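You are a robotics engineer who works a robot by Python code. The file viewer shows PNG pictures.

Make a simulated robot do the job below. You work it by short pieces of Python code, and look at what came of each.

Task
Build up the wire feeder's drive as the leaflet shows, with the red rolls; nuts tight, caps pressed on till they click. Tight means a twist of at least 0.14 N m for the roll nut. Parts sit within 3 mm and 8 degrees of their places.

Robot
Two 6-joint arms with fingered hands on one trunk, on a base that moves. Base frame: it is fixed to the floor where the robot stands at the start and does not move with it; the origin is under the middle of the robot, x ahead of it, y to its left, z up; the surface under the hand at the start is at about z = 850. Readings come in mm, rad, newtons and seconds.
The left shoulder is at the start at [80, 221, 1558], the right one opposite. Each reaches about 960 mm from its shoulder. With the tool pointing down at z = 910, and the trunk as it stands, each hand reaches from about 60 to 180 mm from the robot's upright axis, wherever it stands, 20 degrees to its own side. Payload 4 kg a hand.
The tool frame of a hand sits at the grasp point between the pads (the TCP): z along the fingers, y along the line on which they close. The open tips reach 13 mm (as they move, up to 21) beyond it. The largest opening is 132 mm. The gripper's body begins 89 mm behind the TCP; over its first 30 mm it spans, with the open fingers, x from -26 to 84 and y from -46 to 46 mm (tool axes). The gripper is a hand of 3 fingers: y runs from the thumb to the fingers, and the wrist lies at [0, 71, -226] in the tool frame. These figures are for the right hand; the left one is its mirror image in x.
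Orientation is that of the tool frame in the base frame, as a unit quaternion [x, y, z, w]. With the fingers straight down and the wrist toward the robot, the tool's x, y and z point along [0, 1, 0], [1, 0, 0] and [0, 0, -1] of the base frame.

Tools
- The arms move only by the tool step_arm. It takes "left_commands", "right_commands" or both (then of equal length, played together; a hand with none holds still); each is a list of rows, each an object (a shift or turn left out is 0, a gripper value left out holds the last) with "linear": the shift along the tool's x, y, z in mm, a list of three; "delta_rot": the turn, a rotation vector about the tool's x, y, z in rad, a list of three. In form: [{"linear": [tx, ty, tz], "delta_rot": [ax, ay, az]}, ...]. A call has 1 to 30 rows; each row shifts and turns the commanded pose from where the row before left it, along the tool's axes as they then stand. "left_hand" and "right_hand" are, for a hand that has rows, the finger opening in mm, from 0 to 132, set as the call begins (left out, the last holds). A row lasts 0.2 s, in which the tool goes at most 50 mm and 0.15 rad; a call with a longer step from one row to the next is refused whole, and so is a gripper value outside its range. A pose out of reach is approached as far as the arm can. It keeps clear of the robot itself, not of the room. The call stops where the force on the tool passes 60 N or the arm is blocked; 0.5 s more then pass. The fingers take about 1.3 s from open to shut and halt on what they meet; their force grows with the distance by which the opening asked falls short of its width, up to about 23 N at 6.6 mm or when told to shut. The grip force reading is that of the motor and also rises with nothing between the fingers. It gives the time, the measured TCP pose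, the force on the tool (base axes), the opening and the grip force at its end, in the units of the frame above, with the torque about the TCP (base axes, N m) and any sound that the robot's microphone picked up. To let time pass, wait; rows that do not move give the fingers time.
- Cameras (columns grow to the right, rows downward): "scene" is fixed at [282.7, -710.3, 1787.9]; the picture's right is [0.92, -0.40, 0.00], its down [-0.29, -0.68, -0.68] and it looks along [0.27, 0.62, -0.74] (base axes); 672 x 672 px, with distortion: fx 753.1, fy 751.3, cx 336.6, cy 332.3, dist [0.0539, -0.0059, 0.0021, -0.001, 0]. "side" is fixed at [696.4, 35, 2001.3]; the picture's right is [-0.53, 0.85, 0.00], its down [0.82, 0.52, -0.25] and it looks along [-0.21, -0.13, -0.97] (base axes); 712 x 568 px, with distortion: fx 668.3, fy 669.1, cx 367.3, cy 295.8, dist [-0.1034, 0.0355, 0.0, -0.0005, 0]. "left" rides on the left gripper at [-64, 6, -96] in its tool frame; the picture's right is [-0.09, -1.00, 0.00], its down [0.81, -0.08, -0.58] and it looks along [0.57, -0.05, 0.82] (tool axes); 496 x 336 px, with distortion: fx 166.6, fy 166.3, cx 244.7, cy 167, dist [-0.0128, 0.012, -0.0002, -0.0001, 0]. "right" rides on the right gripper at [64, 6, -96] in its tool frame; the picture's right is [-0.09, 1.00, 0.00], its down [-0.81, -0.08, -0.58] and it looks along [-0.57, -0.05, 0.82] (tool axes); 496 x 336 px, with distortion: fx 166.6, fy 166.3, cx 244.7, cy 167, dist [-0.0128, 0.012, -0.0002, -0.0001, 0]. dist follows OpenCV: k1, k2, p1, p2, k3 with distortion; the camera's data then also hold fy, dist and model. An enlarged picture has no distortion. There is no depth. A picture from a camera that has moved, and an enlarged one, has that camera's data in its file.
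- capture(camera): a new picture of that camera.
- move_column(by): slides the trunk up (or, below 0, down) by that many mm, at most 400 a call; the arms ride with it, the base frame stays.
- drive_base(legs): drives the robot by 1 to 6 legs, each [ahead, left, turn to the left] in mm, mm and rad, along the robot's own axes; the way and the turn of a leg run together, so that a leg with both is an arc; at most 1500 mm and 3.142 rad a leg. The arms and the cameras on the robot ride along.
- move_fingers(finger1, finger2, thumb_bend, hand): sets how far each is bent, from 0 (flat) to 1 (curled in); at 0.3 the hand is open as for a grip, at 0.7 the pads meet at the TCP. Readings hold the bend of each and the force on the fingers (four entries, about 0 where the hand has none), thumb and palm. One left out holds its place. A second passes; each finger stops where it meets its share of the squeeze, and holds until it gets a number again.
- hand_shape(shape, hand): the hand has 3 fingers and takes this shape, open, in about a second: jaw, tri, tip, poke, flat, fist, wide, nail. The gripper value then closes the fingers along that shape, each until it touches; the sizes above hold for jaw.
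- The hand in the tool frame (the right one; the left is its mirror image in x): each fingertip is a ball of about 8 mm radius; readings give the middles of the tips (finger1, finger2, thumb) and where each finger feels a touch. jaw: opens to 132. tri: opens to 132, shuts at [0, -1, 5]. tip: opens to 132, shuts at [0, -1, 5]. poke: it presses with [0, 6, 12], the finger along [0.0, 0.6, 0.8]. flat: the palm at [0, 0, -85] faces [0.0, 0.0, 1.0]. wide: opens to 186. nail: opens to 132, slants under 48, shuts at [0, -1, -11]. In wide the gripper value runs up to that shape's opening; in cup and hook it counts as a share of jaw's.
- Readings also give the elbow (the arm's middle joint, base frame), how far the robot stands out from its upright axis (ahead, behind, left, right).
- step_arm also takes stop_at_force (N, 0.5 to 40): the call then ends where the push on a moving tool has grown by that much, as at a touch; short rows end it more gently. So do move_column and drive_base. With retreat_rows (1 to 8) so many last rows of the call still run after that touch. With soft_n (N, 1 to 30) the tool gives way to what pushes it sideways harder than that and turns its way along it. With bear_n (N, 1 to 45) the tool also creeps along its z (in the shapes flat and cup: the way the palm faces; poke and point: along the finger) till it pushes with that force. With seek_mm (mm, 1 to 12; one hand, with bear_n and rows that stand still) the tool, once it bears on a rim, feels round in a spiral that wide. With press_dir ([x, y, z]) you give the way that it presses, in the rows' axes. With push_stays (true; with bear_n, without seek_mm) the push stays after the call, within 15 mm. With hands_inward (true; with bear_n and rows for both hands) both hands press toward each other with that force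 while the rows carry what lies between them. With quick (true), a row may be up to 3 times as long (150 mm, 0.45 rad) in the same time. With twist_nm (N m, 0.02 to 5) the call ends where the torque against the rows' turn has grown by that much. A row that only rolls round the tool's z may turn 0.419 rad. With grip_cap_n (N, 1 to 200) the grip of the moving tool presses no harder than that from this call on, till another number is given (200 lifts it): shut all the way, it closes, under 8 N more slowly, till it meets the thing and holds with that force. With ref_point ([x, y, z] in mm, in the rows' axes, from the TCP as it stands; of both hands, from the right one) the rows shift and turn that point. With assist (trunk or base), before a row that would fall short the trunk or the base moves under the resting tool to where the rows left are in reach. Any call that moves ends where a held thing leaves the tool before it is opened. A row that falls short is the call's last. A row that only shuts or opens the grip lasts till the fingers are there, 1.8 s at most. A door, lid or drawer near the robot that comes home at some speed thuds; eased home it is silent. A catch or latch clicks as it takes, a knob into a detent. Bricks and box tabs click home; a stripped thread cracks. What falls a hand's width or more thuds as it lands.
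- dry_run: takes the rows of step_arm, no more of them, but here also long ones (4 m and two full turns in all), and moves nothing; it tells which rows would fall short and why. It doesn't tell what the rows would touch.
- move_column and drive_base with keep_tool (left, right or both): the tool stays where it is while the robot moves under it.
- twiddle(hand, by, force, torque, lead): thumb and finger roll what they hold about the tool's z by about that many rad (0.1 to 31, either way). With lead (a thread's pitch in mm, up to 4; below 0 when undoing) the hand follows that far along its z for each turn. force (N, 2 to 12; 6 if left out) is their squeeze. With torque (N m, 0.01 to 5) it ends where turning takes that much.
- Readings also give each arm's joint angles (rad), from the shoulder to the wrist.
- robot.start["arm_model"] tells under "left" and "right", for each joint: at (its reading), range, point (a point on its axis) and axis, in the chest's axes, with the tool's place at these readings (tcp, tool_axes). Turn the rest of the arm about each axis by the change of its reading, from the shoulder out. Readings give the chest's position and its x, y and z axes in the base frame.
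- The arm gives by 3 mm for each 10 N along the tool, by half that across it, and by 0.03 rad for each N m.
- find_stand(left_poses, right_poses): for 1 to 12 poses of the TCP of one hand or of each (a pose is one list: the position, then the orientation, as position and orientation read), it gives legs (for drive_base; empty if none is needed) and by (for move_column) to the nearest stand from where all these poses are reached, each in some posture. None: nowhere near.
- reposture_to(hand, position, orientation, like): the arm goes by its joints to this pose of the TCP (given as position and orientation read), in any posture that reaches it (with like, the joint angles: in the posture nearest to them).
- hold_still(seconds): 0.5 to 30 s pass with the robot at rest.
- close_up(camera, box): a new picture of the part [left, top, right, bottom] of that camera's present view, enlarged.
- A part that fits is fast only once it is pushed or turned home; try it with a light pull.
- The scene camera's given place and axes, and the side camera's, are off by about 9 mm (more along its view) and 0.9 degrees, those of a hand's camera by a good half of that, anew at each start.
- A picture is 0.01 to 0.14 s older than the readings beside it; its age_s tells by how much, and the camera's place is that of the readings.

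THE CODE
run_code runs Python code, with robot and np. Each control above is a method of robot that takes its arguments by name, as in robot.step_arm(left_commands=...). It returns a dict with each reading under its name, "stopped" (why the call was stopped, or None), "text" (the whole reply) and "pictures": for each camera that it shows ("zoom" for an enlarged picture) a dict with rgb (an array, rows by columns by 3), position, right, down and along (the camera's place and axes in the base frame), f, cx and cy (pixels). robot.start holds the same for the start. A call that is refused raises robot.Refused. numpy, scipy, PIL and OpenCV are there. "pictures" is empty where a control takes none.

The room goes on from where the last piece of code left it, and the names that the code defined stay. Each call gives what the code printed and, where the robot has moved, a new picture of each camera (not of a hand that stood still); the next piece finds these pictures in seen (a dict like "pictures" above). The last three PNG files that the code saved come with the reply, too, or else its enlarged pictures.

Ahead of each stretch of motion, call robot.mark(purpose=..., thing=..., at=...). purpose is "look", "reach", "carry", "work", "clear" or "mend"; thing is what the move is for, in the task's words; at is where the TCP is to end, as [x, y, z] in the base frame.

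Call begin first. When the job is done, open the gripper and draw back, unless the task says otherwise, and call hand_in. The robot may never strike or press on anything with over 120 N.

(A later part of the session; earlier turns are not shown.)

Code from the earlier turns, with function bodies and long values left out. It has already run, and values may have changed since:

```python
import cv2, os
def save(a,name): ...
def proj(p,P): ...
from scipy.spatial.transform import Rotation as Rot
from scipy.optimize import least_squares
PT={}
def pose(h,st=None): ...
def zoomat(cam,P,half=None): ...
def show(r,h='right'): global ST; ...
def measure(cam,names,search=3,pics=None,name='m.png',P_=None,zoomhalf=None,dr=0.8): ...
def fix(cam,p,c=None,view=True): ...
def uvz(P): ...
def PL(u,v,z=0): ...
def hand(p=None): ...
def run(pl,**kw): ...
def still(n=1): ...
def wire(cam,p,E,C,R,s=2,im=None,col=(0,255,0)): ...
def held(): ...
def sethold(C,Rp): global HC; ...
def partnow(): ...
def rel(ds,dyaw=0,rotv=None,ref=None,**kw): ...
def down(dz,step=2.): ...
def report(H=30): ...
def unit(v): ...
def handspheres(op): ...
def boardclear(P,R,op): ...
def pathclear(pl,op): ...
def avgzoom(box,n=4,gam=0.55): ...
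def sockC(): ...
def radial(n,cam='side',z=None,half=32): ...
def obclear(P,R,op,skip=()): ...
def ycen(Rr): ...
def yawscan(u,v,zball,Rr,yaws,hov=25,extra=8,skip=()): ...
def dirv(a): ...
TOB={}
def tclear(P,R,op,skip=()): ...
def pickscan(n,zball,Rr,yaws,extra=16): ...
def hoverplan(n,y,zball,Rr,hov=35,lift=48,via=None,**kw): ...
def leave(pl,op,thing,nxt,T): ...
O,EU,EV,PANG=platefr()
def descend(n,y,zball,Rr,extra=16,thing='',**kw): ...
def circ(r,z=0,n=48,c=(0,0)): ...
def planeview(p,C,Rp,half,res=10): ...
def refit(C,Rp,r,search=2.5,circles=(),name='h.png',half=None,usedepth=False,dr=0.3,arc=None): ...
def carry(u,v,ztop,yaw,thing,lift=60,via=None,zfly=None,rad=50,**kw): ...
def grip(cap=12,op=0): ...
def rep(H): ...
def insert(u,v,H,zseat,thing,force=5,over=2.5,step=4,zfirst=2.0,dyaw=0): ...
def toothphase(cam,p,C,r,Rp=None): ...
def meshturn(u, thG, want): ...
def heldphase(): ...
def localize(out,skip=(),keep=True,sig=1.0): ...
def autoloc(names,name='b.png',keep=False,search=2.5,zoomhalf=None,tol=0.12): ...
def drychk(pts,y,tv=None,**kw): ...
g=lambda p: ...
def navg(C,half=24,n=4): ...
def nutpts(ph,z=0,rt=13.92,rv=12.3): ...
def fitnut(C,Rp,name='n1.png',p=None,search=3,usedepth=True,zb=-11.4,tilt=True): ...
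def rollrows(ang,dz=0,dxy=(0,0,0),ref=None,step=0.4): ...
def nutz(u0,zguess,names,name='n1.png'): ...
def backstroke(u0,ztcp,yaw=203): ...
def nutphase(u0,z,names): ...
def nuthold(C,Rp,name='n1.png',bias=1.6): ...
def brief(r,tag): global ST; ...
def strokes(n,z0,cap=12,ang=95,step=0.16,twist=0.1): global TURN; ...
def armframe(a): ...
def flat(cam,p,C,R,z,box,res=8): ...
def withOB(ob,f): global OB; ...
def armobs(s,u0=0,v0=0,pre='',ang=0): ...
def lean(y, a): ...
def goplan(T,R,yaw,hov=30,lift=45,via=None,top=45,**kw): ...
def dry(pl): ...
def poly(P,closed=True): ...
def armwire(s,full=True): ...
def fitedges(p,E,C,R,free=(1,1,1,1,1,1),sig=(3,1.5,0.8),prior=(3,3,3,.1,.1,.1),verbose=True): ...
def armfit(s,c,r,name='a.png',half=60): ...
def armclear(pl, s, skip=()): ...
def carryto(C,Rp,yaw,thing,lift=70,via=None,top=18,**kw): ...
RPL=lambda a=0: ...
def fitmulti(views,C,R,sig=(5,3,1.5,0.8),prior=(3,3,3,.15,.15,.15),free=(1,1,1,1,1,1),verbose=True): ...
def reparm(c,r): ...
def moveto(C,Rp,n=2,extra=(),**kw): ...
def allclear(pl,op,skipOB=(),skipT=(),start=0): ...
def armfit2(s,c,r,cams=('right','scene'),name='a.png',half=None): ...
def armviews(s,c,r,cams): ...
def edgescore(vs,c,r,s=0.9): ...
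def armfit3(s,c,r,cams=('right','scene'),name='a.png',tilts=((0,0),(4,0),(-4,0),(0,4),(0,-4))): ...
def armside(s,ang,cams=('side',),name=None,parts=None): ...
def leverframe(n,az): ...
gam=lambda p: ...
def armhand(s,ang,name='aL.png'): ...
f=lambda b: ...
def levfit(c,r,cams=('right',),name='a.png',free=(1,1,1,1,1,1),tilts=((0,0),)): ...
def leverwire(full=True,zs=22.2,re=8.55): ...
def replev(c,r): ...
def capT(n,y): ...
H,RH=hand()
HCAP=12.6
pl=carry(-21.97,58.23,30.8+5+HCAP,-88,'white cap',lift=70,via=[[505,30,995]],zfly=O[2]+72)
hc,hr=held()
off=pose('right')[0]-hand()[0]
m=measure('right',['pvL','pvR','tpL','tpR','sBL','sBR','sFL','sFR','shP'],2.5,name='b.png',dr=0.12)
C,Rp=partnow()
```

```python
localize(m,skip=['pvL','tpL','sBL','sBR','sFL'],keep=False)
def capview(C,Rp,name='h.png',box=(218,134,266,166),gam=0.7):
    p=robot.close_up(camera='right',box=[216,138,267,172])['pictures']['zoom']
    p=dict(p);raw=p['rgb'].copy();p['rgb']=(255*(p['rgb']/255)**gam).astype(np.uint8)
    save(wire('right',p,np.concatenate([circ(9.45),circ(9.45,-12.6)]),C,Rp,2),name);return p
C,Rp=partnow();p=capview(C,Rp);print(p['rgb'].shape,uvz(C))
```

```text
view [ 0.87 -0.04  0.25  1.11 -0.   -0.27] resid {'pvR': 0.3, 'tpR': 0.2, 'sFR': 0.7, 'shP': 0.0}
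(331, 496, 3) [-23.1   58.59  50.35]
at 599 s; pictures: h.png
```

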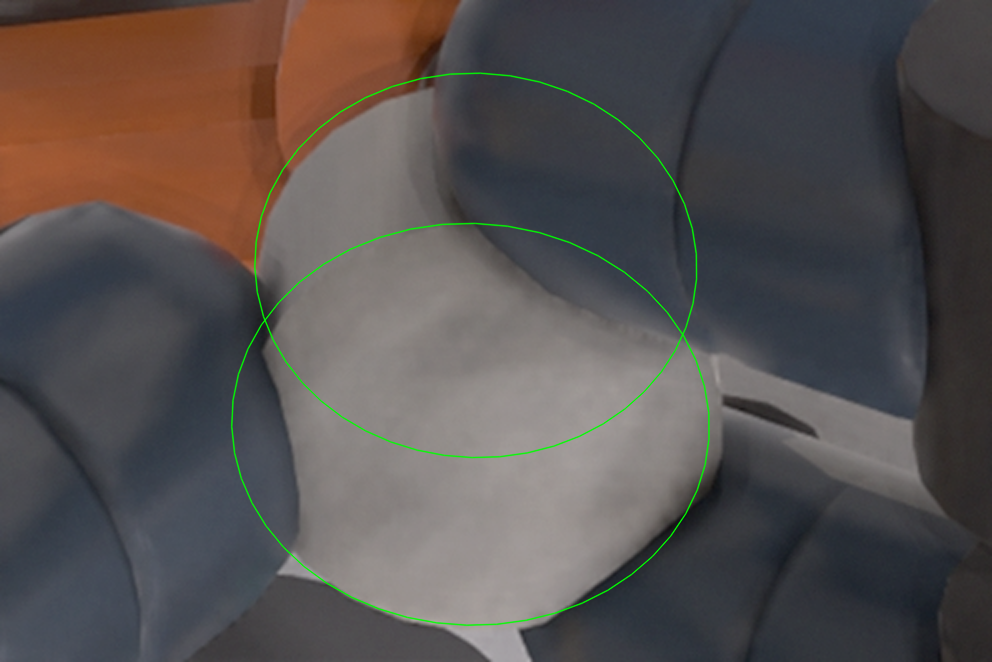

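```python
def cappts(p,C,Rp,top,bot,sc=2,name='h.png',hz=12.6):
    q=fix('right',p)
    def pose_(x): return C+x[:3],Rot.from_rotvec(np.r_[np.radians(x[3:5]),0]).as_matrix()@Rp
    t=np.linspace(0,2*np.pi,720);ring=np.stack([9.45*np.cos(t),9.45*np.sin(t),0*t],1)
    def res(x):
        c,r=pose_(x);o=[]
        for pts,z in ((top,0),(bot,-hz)):
            uv=proj(q,c+(ring+[0,0,z])@r.T);cen=uv.mean(0)
            for a in pts:
                a=(np.array(a)+.5)/sc-.5;d=np.linalg.norm(uv-a,axis=1);k=d.argmin()
                tn=uv[(k+1)%719]-uv[(k-1)%719];n=np.array([tn[1],-tn[0]]);n/=np.linalg.norm(n)
                o.append((a-uv[k])@n/1.5)
        return np.r_[o,x[:2]/2,x[2]/0.6,x[3:]/2.5]
    s=least_squares(res,np.zeros(5),diff_step=None,x_scale=1.0);c,r=pose_(s.x)
    print('cap fit',s.x.round(2),'res',(s.fun[:-5]*1.5).round(1))
    save(wire('right',p,np.concatenate([circ(9.45),circ(9.45,-hz)]),c,r,2),name);return c,r
C2,R2=cappts(p,C,Rp,[(722,400),(722,450),(340,590),(420,620),(520,628)],[(268,230),(295,165),(350,118),(420,92)])
sethold(C2,R2);rep(12.6)
```

```text
cap fit [-0.44 -0.56 -0.26  1.6  -0.01] res [-0.4  0.1 -0.3  1.4 -0.1  0.6 -1.6 -0.2  2. ]
top [-22.56  58.14  50.08] bottom [-22.93  58.17  37.49]
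at 599 s; pictures: h.png
```

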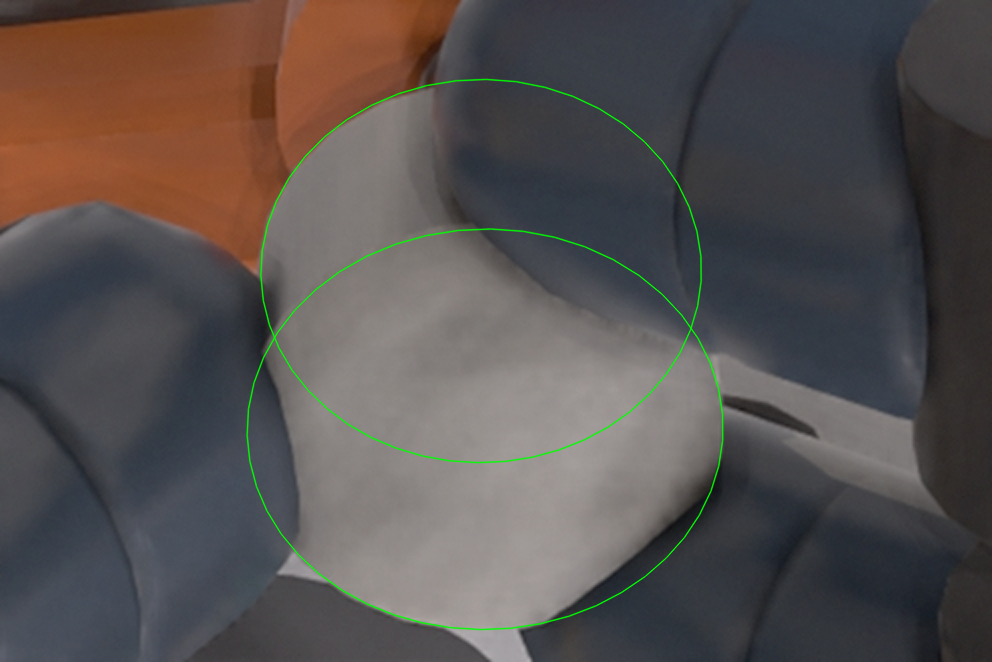

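```python
r_=insert(-21.97,58.23,12.6,21.4,'white cap',force=5,over=1.0,step=3)
print(r_['text'][:600])
rep(12.6)
```

```text
top [-22.56  58.14  50.08] bottom [-22.93  58.17  37.49]
t 600.6 stopped: None | P [583.6 233.2 955.7] yaw -88.2 tilt [-0.11 -0.12 -0.  ] | F [-0.6, 1.9, 2.1] T [0.0, -0.02, -0.01] | open 11.3 grip 17.8
   tips [[12.7, 9.8, 2.9], [-11.7, 10.5, 3.9], [-0.3, -12.4, 3.0]] ff [11.0, 11.3, 0.1, 0.1, 15.9, 0.0] q [-0.932, 0.262, 0.0, 1.276, 0.489, -1.012, 2.318]
   >> right_touch: [[6.7, 7.8, 3.6], [-8.1, 8.4, 2.8], [-0.9, -6.8, 2.8]] | right joints allow a turn about the tool's z of: [0.349, -2.094]
clock: 600.6
left_position: [408.9, 782.5, 1105.0]
left_orientation: [0.089, 0.929, 0.358, 0.035]
left_force: [0.4, -0.6, -0.1]
left_ft_torque: [0.01, -0.01, -0.02]
left_opening: 132.1
left_grip_force: 0.0
left_shape: jaw
left_bend: [0.3, 0.3, 0.3]
left_finger forces: [0.0, 0.0, 0.0, 0.1, 0.1, 0.0]
left_fingertips: [[-12.0, 74.0, 4.8], [12.2, 74.4, 4.9], [0.1, -74.7, 3.7]]
left_joint angles: [1.382, 0.271, 0.0, 1.669, 0.002, -1.899, 0.0]
left_elbow: [325.4, 357.2, 1232.8]
right_position: [583.6, 233.2, 955.7]
right_orientation: [1.0, 0.016, 0.001, 0.001]
right_force: [-0.6, 1.9, 2.1]
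right_ft_
top [-22.52  57.74  33.68] bottom [-22.92  57.79  21.08]
at 601 s; pictures: scene, right, side
```

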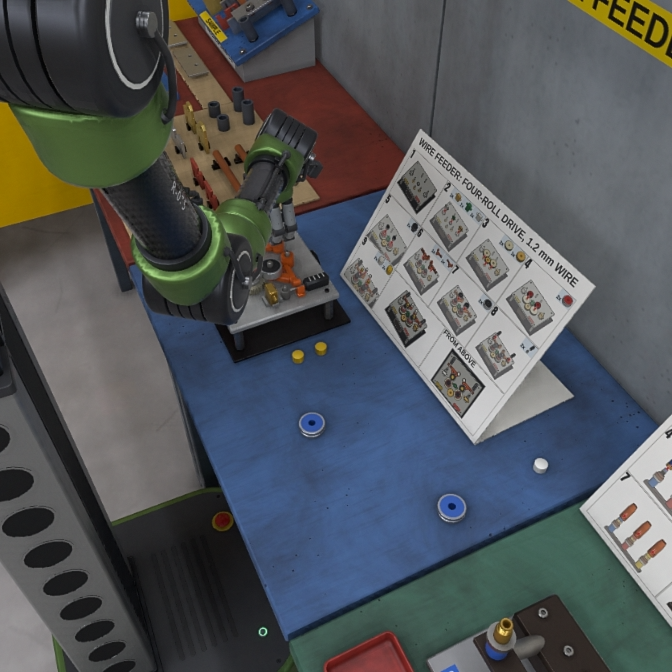

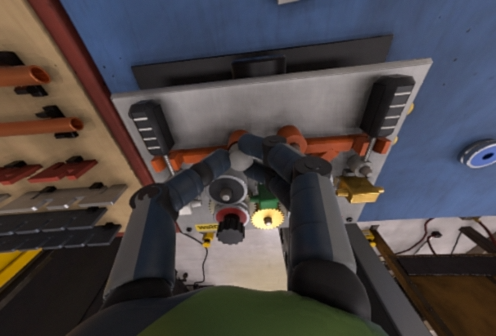

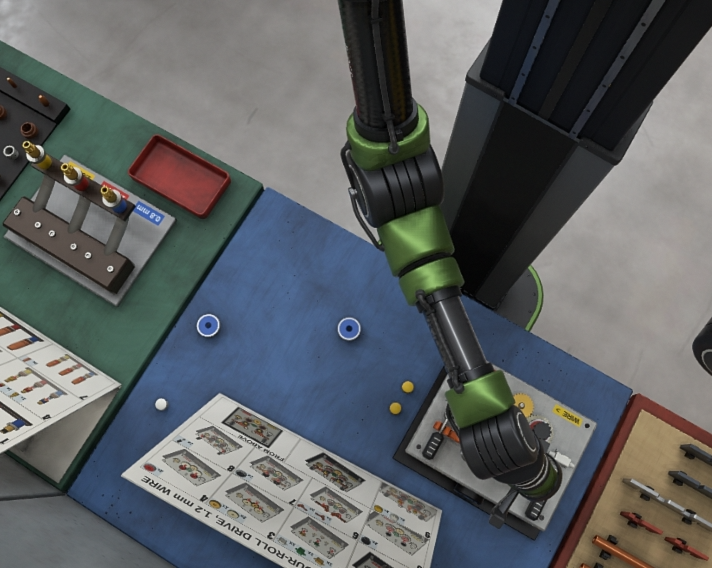

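```python
m=measure('right',['pvR','tpL','tpR','sFL','sFR','shP'],2.5,name='b.png',dr=0.12)
C,Rp=partnow();p=capview(C,Rp)
```

```text
at 601 s; pictures: b.png, h.png
```

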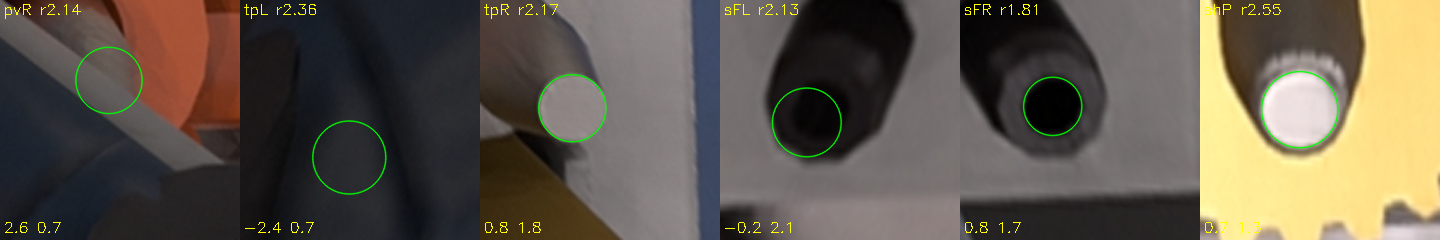

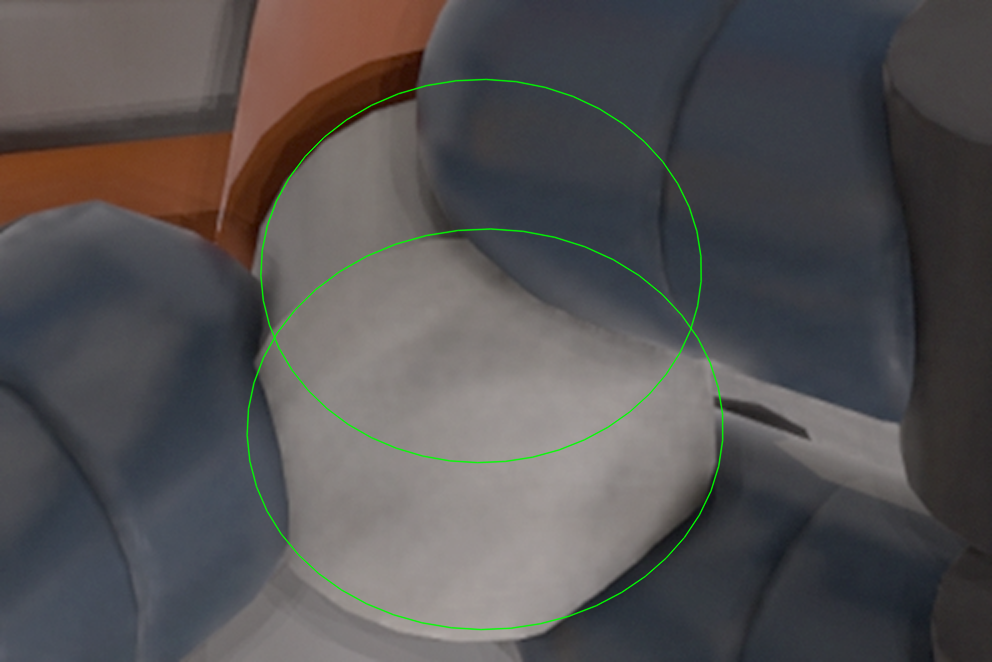

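```python
robot.mark(purpose='work',thing='white cap',at=list(pose('right')[0]-[0,0,3]))
r_=rel(down(9,1.5),stop_at_force=16,grip_cap_n=200)
print([l for l in r_['text'].split('\n') if not l.startswith(('left_','right_'))])
```

```text
t 602.7 stopped: stopped in row 6 (right hand): the force on the tool changed by as much as was asked; the commanded pose now lies on the row's line, as far along as the tool got | P [583.8 231.7 953.7] yaw -88.2 tilt [-0.11 -0.   -0.  ] | F [-1.2, 1.0, 2.4] T [-0.03, 0.06, -0.02] | open 11.8 grip 23.2
   tips [[11.8, 7.8, 2.6], [-12.2, 10.2, 4.0], [1.1, -12.2, 3.0]] ff [14.3, 17.7, 0.0, 0.1, 20.5, 0.0] q [-0.93, 0.265, 0.0, 1.267, 0.49, -1.009, 2.314]
   >> right_touch: [[7.5, 6.9, 2.9], [-8.3, 7.4, 3.0], [-1.1, -7.3, 2.6]] | right joints allow a turn about the tool's z of: [0.349, -2.094] | stopped in row 6 (right hand): the force on the tool changed by as much as was asked; the commanded pose now lies on the row's line, as far along as the tool got
['clock: 602.7', "right joints allow a turn about the tool's z of: [0.349, -2.094]", 'trunk travel left (down, up): [-837.0, 3.0]', 'robot x, y, heading: [220.5, 1.8, 0.002]', 'stands out: [453.0, 290.0, 855.0, 318.0]', 'chest position: [223.5, 2.8, 1583.6]', 'chest axes: [[1.0, 0.0002, -0.0011], [-0.0002, 1.0, -0.0021], [0.0011, 0.0021, 1.0]]', "stopped in row 6 (right hand): the force on the tool changed by as much as was asked; the commanded pose now lies on the row's line, as far along as the tool got"]
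at 603 s; pictures: scene, side
```

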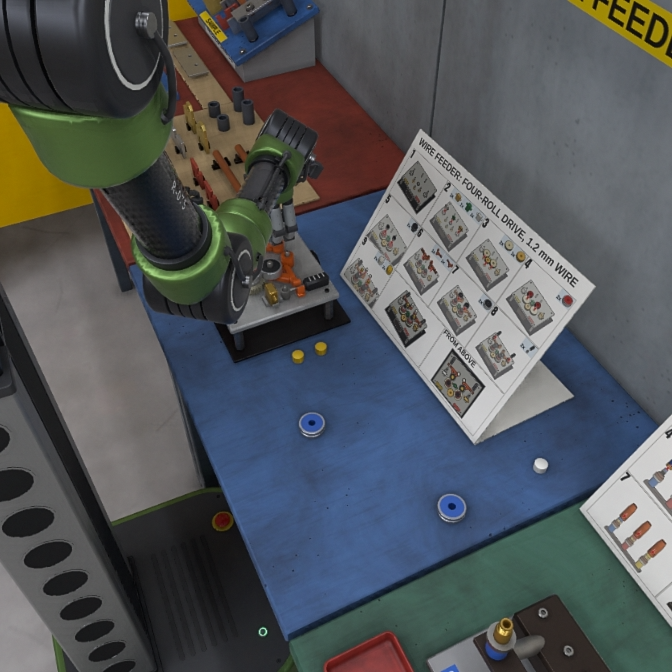

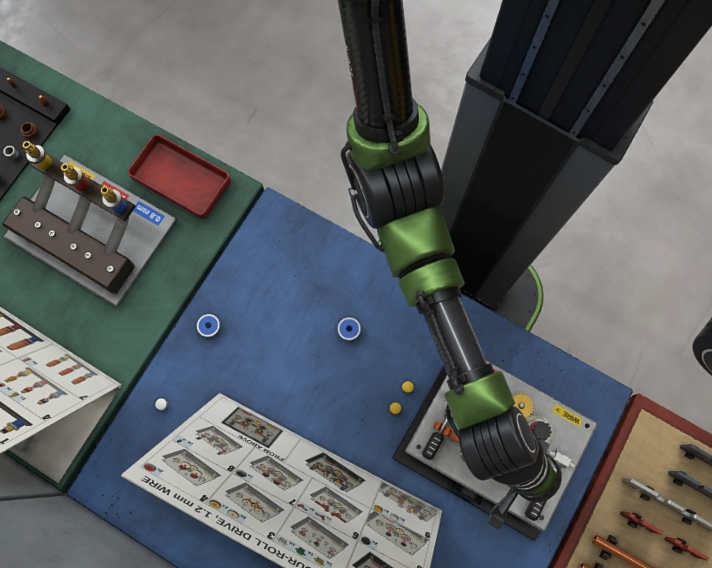

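```python
m=measure('right',['tpR','sFR','shP'],2.5,name='b.png',dr=0.12);localize(m,keep=False)
C,Rp=partnow();print(uvz(C))
p=capview(PL(-21.97,58.23,21.4+12.6),np.eye(3))
p2=zoomat('right',PL(-22,58,25),35);p2['rgb']=(255*(p2['rgb']/255)**0.7).astype(np.uint8)
save(wire('right',p2,np.concatenate([circ(9.45),circ(9.45,-12.6),circ(11,-12.6),circ(11,-34)]),PL(-21.97,58.23,34),np.eye(3),2),'a.png')
```

```text
view [ 0.82  0.18 -0.65  0.09  0.72  0.18] resid {'tpR': 0.3, 'sFR': 0.2, 'shP': 0.1}
[-21.08  58.04  32.5 ]
at 603 s; pictures: b.png, h.png, a.png
```

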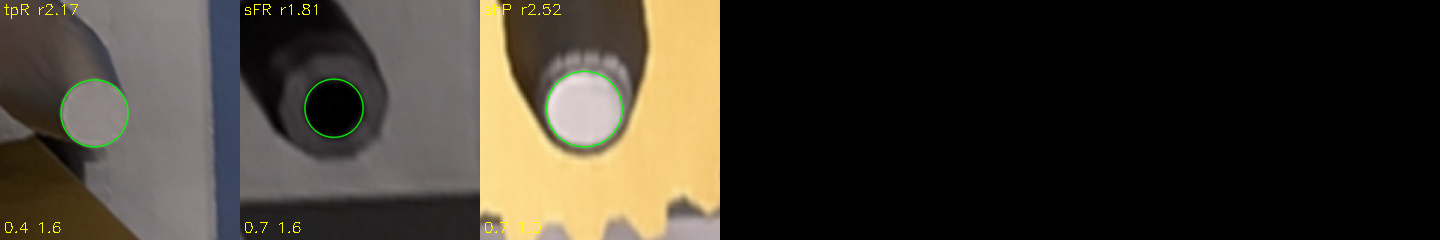

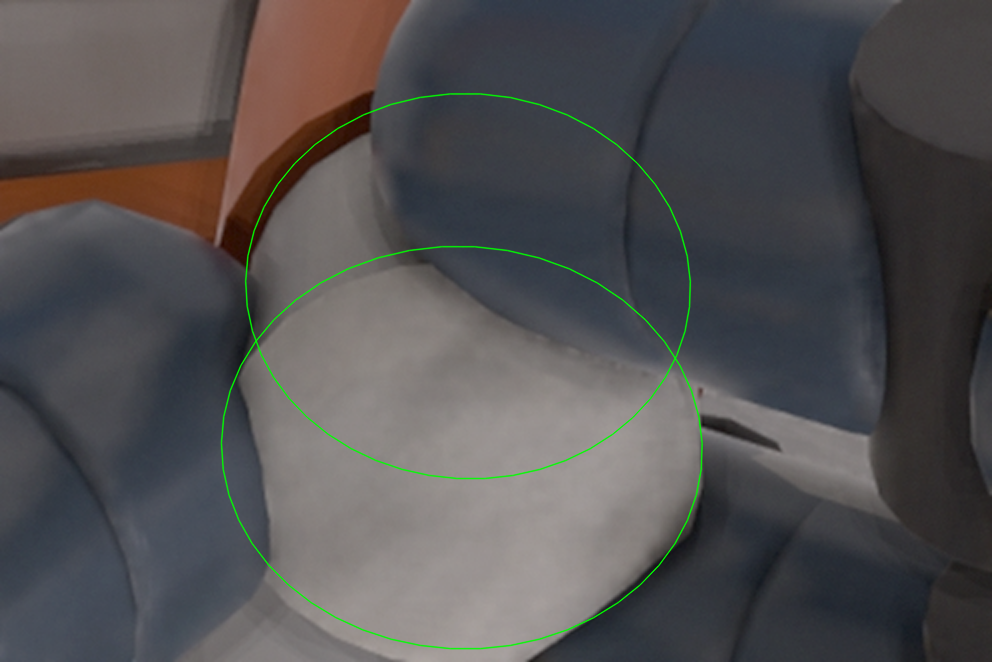

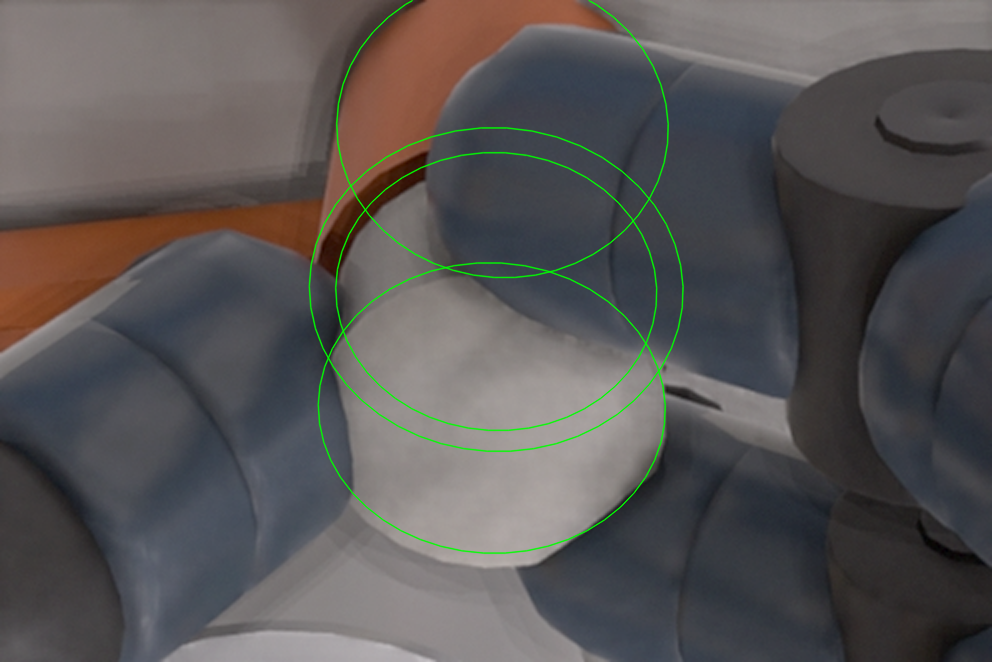

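```python
r_=show(robot.step_arm(right_commands=still(5),bear_n=28))
print([l for l in r_['text'].split('\n') if not l.startswith(('left_','right_','chest','stands','robot x','trunk'))])
p=capview(PL(-21.97,58.23,21.4+12.6),np.eye(3))
```

```text
t 603.9 stopped: None | P [585.2 231.4 953.3] yaw -88.3 tilt [-0.11 -0.35 -0.  ] | F [-2.3, -7.4, 27.7] T [-0.28, 0.02, -0.03] | open 14.2 grip 22.9
   tips [[12.2, 8.2, 2.3], [-12.1, 11.0, 1.4], [-0.2, -12.2, 2.0]] ff [26.1, 31.1, 0.1, 0.0, 22.1, 0.0] q [-0.932, 0.274, 0.0, 1.248, 0.49, -0.997, 2.313]
   >> right_touch: [[6.8, 6.6, 7.0], [-7.5, 8.3, 5.8], [-1.0, -6.6, 1.3]] | right joints allow a turn about the tool's z of: [0.524, -1.745]
['clock: 603.9', "right joints allow a turn about the tool's z of: [0.524, -1.745]"]
at 604 s; pictures: scene, side, h.png
```

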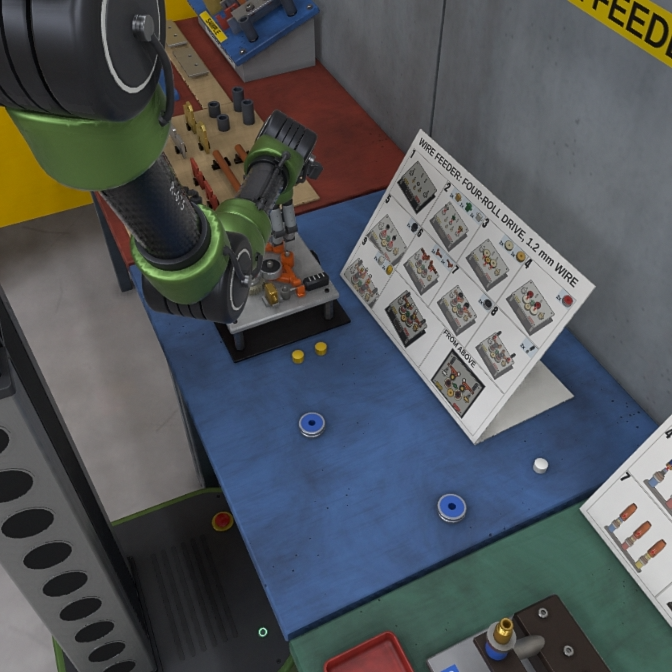

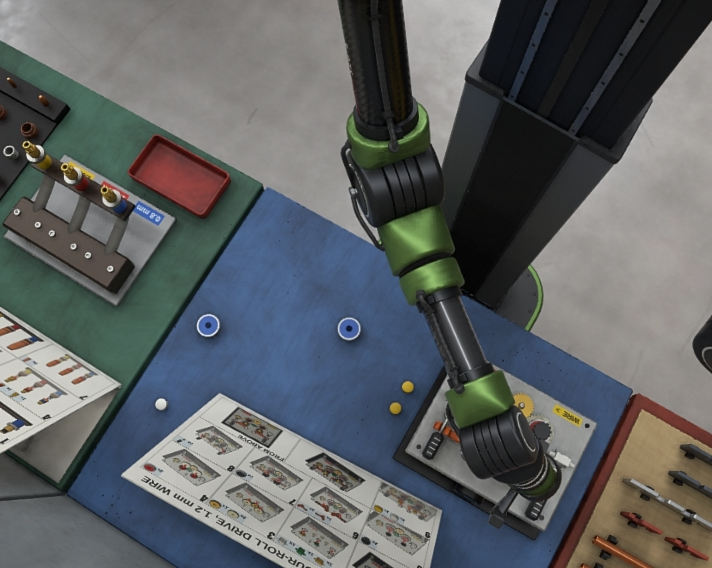

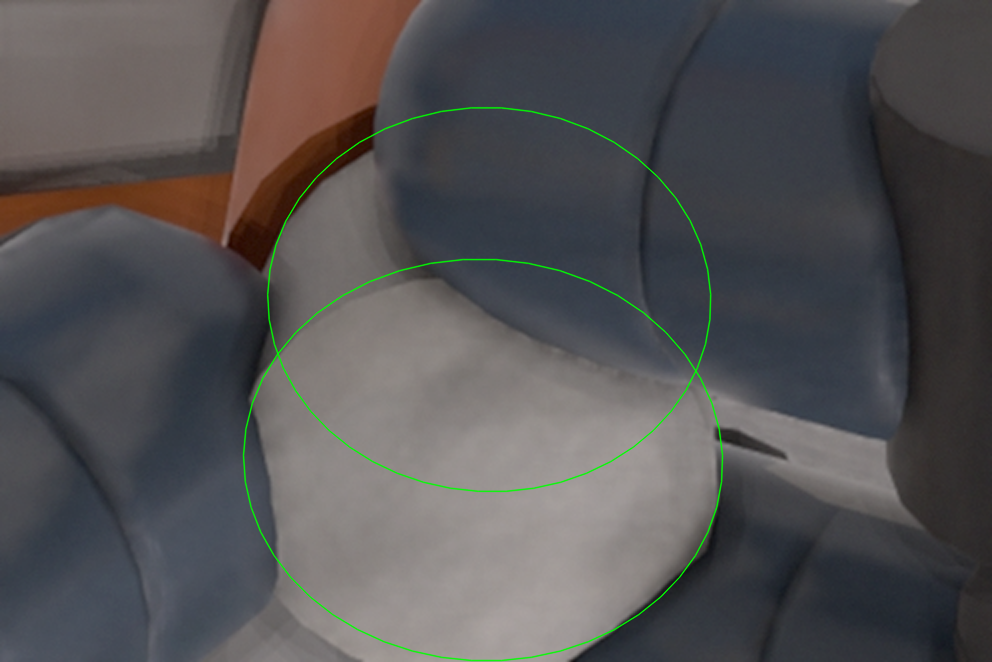

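```python
print([k for k in r_.keys()])
robot.mark(purpose='work',thing='white cap',at=list(pose('right')[0]+[0,0,4]))
r_=rel([[0,0,2],[0,0,2],[0,0,0],[0,0,0]])
m=measure('right',['tpR','sFR','shP'],2.5,name=None,dr=0.12);localize(m,keep=False)
p=capview(PL(-21.97,58.23,21.4+12.6),np.eye(3))
```

```text
['stopped', 'text', 'clock', 'left_position', 'left_orientation', 'left_force', 'left_mean force', 'left_ft_torque', 'left_opening', 'left_grip_force', 'left_shape', 'left_bend', 'left_finger forces', 'left_fingertips', 'left_joint angles', 'left_elbow', 'right_position', 'right_orientation', 'right_force', 'right_mean force', 'right_ft_torque', 'right_opening', 'right_grip_force', 'right_shape', 'right_bend', 'right_finger forces', 'right_fingertips', 'right_touch', 'right_joint angles', 'right_elbow', "right joints allow a turn about the tool's z of", 'trunk travel left (down, up)', 'robot x, y, heading', 'stands out', 'chest position', 'chest axes', 'pictures']
t 604.8 stopped: None | P [585.4 231.9 953.6] yaw -88.3 tilt [ 0.01 -0.34  0.  ] | F [0.5, -2.3, 18.9] T [-0.17, 0.04, -0.01] | open 14.2 grip 22.7
   tips [[12.5, 7.6, 3.5], [-12.1, 11.0, 1.4], [-0.2, -12.2, 2.0]] ff [23.3, 28.3, 0.1, 0.0, 22.3, 0.0] q [-0.932, 0.271, 0.0, 1.255, 0.49, -1.0, 2.313]
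   >> right_touch: [[8.0, 6.5, 4.7], [-8.3, 6.9, 4.4], [-0.9, -5.3, 1.2]] | right joints allow a turn about the tool's z of: [0.524, -1.92]
view [ 0.5  -0.11  1.05  0.36  0.95 -0.21] resid {'tpR': 0.5, 'sFR': 0.4, 'shP': 0.5}
at 605 s; pictures: scene, side, h.png
```

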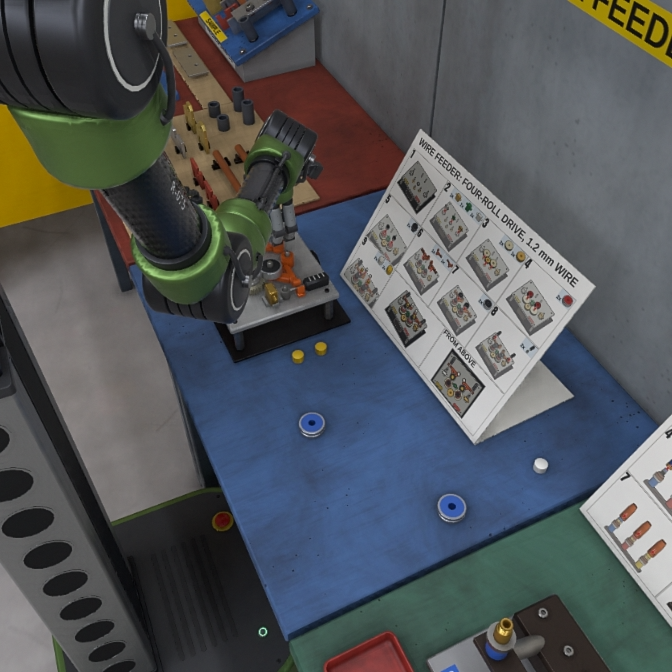

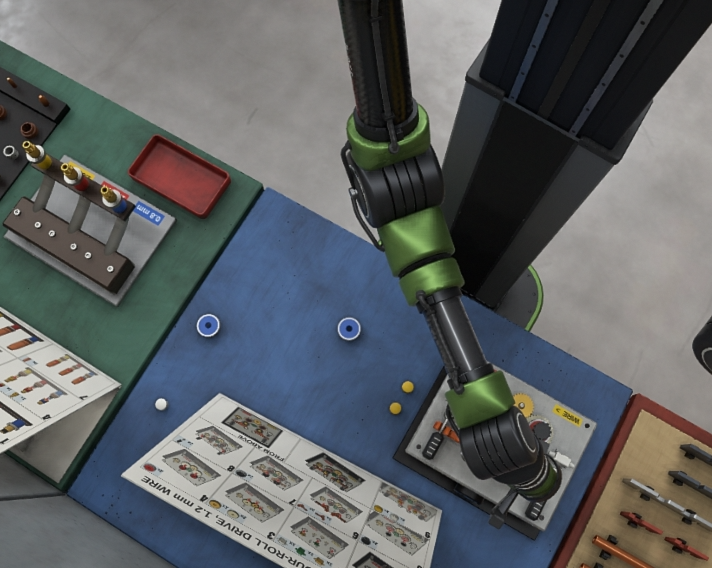

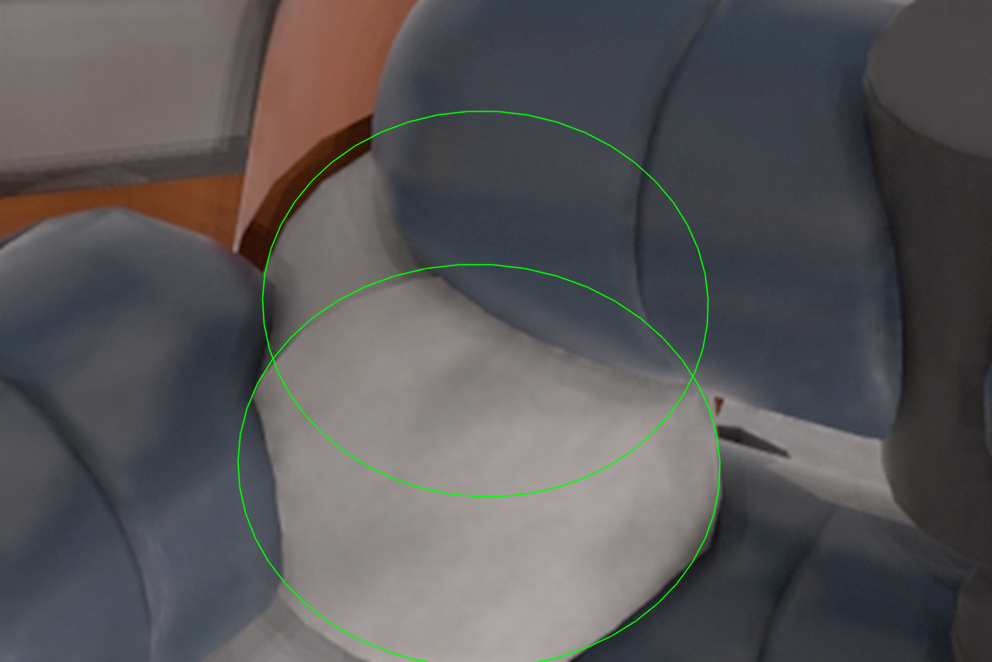

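```python
r_=rel([[0,0,4],[0,0,4],[0,0,2.5],[0,0,0],[0,0,0]])
m=measure('right',['tpR','sFR','shP'],2.5,name=None,dr=0.12);localize(m,keep=False)
p=capview(PL(-21.97,58.23,21.4+12.6),np.eye(3))
```

```text
t 606.1 stopped: None | P [584.2 232.6 956.4] yaw -88.2 tilt [-0.11 -0.   -0.  ] | F [1.3, 1.9, 0.1] T [0.0, -0.04, -0.04] | open 12.2 grip 22.5
   tips [[12.1, 9.0, 4.5], [-11.4, 11.2, 4.0], [-0.2, -12.2, 2.0]] ff [14.5, 13.9, 0.0, 0.1, 20.3, 0.0] q [-0.932, 0.262, 0.0, 1.276, 0.489, -1.011, 2.32]
   >> right_touch: [[7.9, 6.9, 2.3], [-7.7, 9.8, 3.2], [-1.3, -6.0, 0.7]] | right joints allow a turn about the tool's z of: [0.349, -2.094]
view [ 0.79  0.93  0.07 -0.44  0.9  -0.72] resid {'tpR': 0.4, 'sFR': 0.6, 'shP': 0.3}
at 606 s; pictures: scene, side, h.png
```

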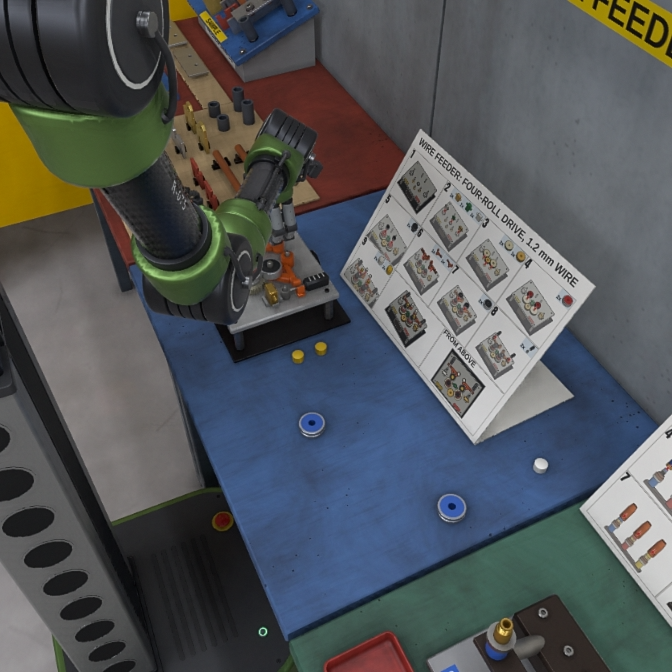

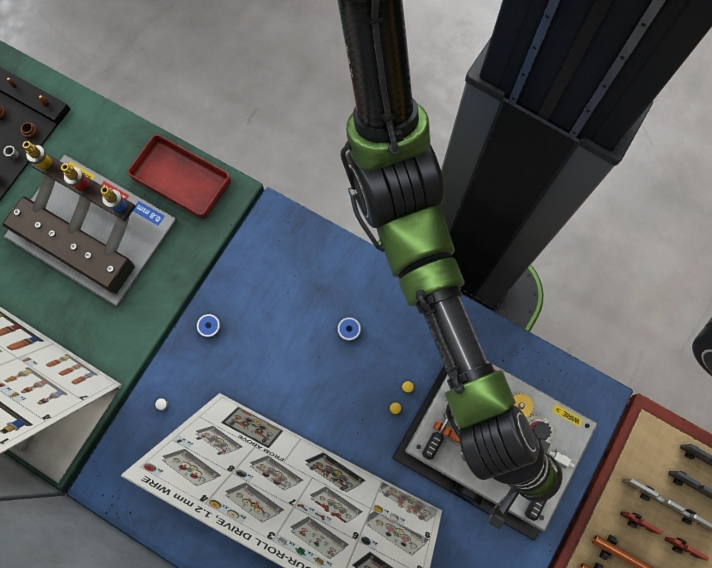

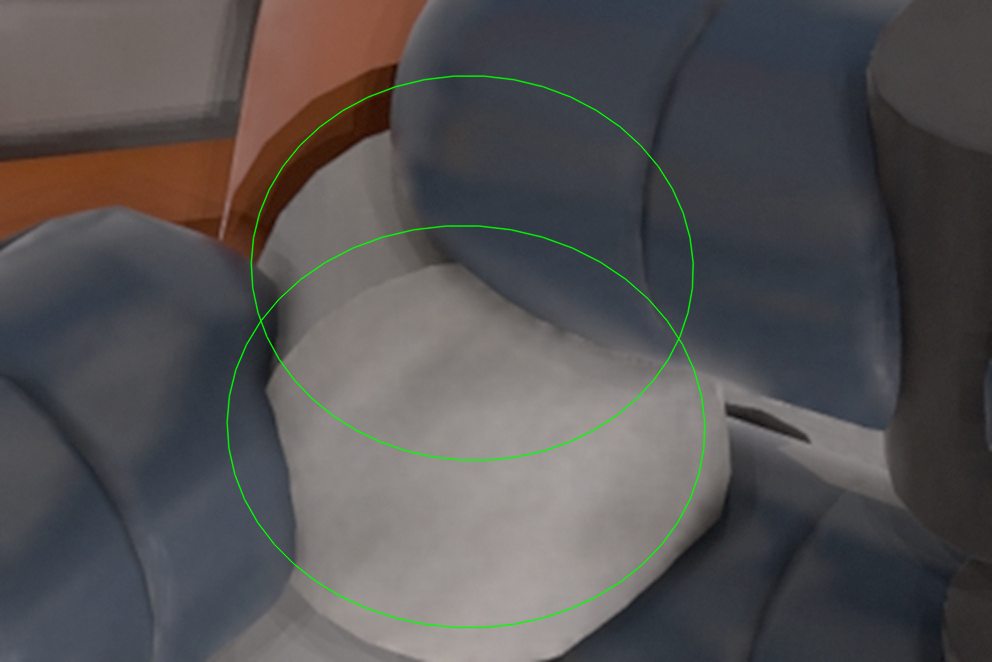

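```python
CW=PL(-21.97,58.23,34.0)
robot.mark(purpose='mend',thing='white cap',at=list(pose('right')[0]+[0,0,14]))
rel([[0,0,-2]])
show(robot.step_arm(right_commands=still(1),right_hand=24))
H,RH=hand();T=CW-RH@[0,3.9,0]+[0,0,15.5];d=T-H;print(d)
rel([[0,0,d[2]/2],[d[0],d[1],d[2]/2]])
m=measure('right',['pvR','tpR','sFR','shP'],2.5,name='b.png',dr=0.12)
```

```text
t 606.6 stopped: None | P [584.1 232.5 956.4] yaw -88.2 tilt [-0.11 -0.   -0.  ] | F [1.0, 0.6, 3.7] T [-0.03, 0.01, 0.02] | open 11.5 grip 22.9
   tips [[12.5, 9.4, 3.6], [-11.6, 10.5, 4.9], [-0.2, -12.2, 2.0]] ff [14.4, 18.1, 0.0, 0.0, 20.0, 0.0] q [-0.932, 0.264, 0.0, 1.272, 0.489, -1.011, 2.32]
   >> right_touch: [[6.8, 6.7, 2.9], [-7.9, 7.9, 4.3], [-0.9, -5.5, 1.9]] | right joints allow a turn about the tool's z of: [0.349, -2.094]
t 607.9 stopped: None | P [583.4 232.2 954.1] yaw -88.2 tilt [-0.11 -0.12 -0.  ] | F [-0.2, 0.6, 0.4] T [-0.03, 0.0, -0.05] | open 25.9 grip 0.1
   tips [[11.4, 20.9, 5.4], [-11.9, 21.2, 4.0], [0.5, -21.1, 3.6]] ff [0.0, 0.0, 0.0, 0.1, 0.0, 0.0] q [-0.932, 0.262, 0.0, 1.271, 0.49, -1.007, 2.316]
   >> right joints allow a turn about the tool's z of: [0.349, -2.094]
[ 2.4   2.07 17.62]
t 608.9 stopped: None | P [587.5 234.9 969.7] yaw -88.2 tilt [-0.11 -0.12 -0.  ] | F [0.4, -0.5, 0.3] T [0.05, -0.01, -0.01] | open 25.3 grip 0.1
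   tips [[11.6, 20.0, 6.0], [-12.0, 19.2, 5.1], [0.5, -21.1, 3.6]] ff [0.0, 0.1, 0.0, 0.1, 0.0, 0.0] q [-0.93, 0.269, 0.0, 1.311, 0.478, -1.049, 2.339]
   >> right joints allow a turn about the tool's z of: [0.349, -5.585]
at 609 s; pictures: scene, right, side, b.png
```

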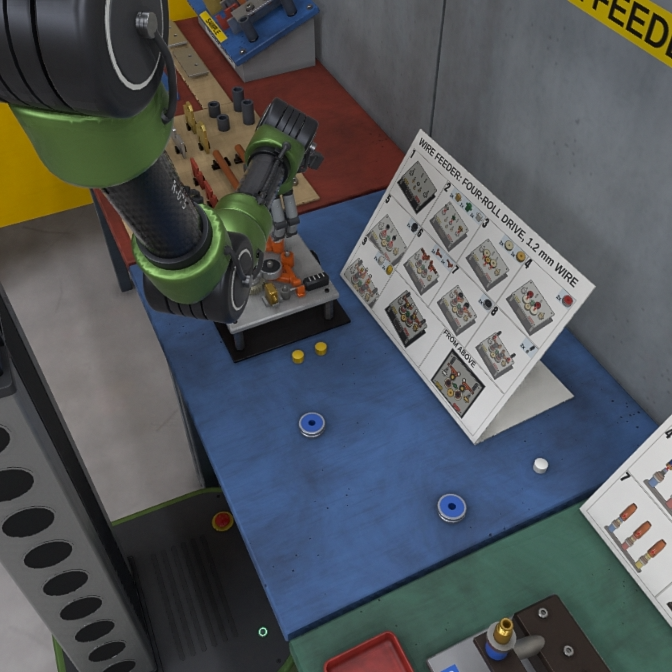

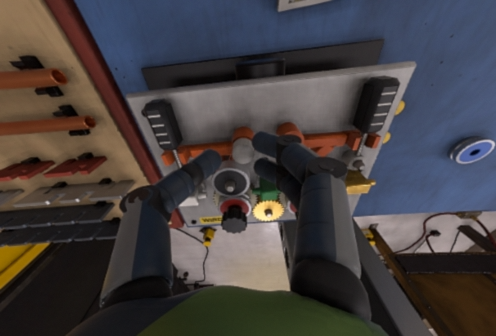

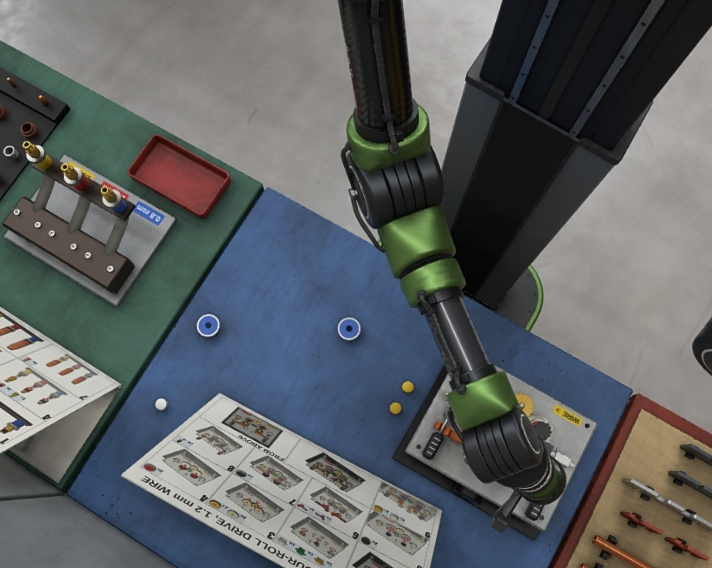

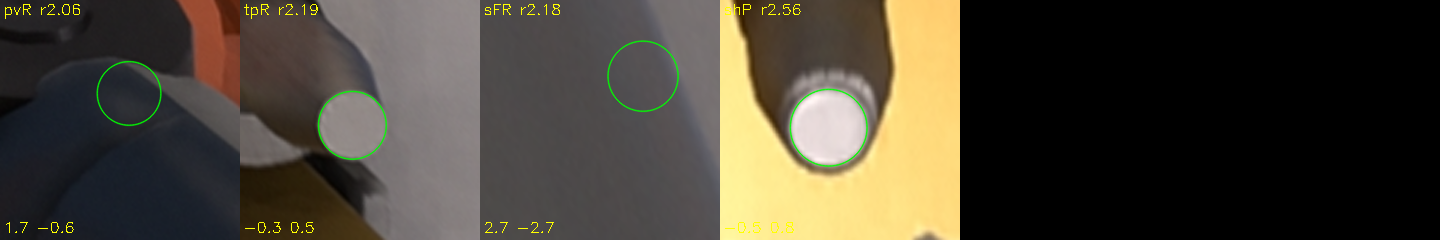

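```python
localize(m,skip=['pvR','sFR'],keep=False)
H,RH=hand();print(RH.T@(CW-H))
def seatview(Cw,name='a.png',Rb=11,half=22):
    p2=zoomat('right',Cw-[0,0,8],half);p2['rgb']=(255*(p2['rgb']/255)**0.7).astype(np.uint8)
    raw=cv2.resize(p2['rgb'],None,fx=2,fy=2,interpolation=cv2.INTER_CUBIC)
    save(np.vstack([raw,wire('right',p2,np.concatenate([circ(9.45),circ(9.45,-12.6),circ(Rb,-12.6)]),Cw,np.eye(3),2)]),name);return p2
p2=seatview(CW)
```

```text
view [ 0.58 -0.23  0.14  0.31  0.59 -0.27] resid {'tpR': 0.1, 'shP': 0.3}
[-2.57  4.73 15.13]
at 609 s; pictures: a.png
```

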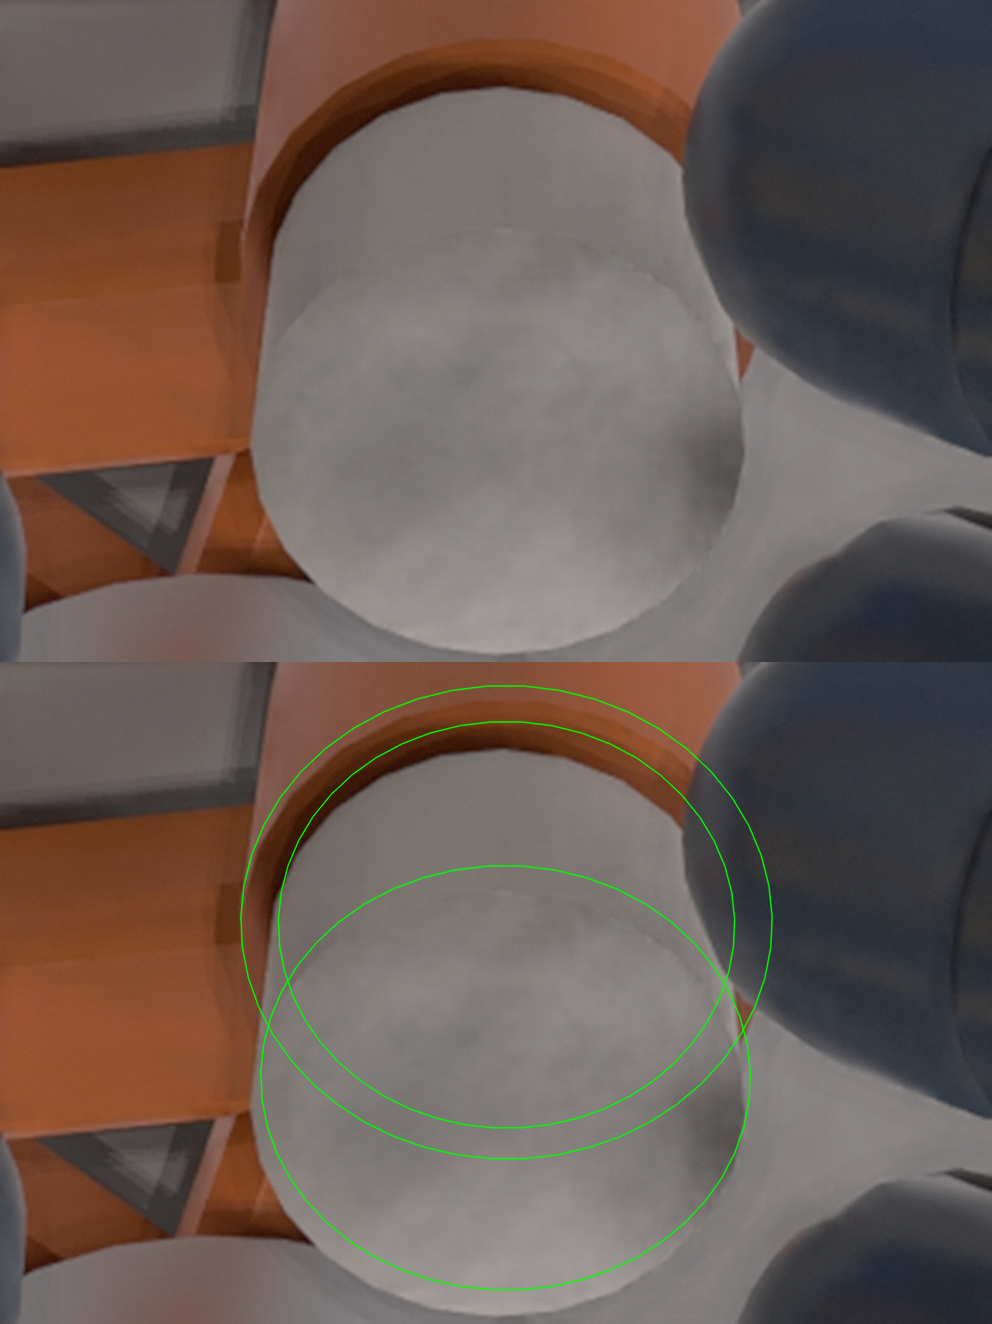

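```python
robot.mark(purpose='work',thing='white cap',at=list(pose('right')[0]-[2.5,0,5]))
d=RH@[-2.5,0.6,0]
rel([d,[0,0,0]],right_hand=0)
m=measure('right',['pvR','tpR','sFR','shP'],2.5,name='b.png',dr=0.12)
```

```text
t 609.9 stopped: None | P [583.4 234.7 970.7] yaw -88.2 tilt [-0.11 -0.12 -0.  ] | F [-0.2, -2.5, 1.2] T [-0.08, -0.01, 0.0] | open 4.2 grip 0.1
   tips [[12.1, 10.7, 6.5], [-12.0, 11.4, 5.6], [0.1, -12.5, 3.1]] ff [1.8, 1.9, 0.1, 0.0, 0.0, 0.0] q [-0.934, 0.262, 0.0, 1.318, 0.475, -1.049, 2.344]
   >> right_touch: [[7.1, 8.9, 14.8], [-7.0, 9.1, 14.2], -] | right joints allow a turn about the tool's z of: [0.349, -5.585]
at 610 s; pictures: scene, right, side, b.png
```

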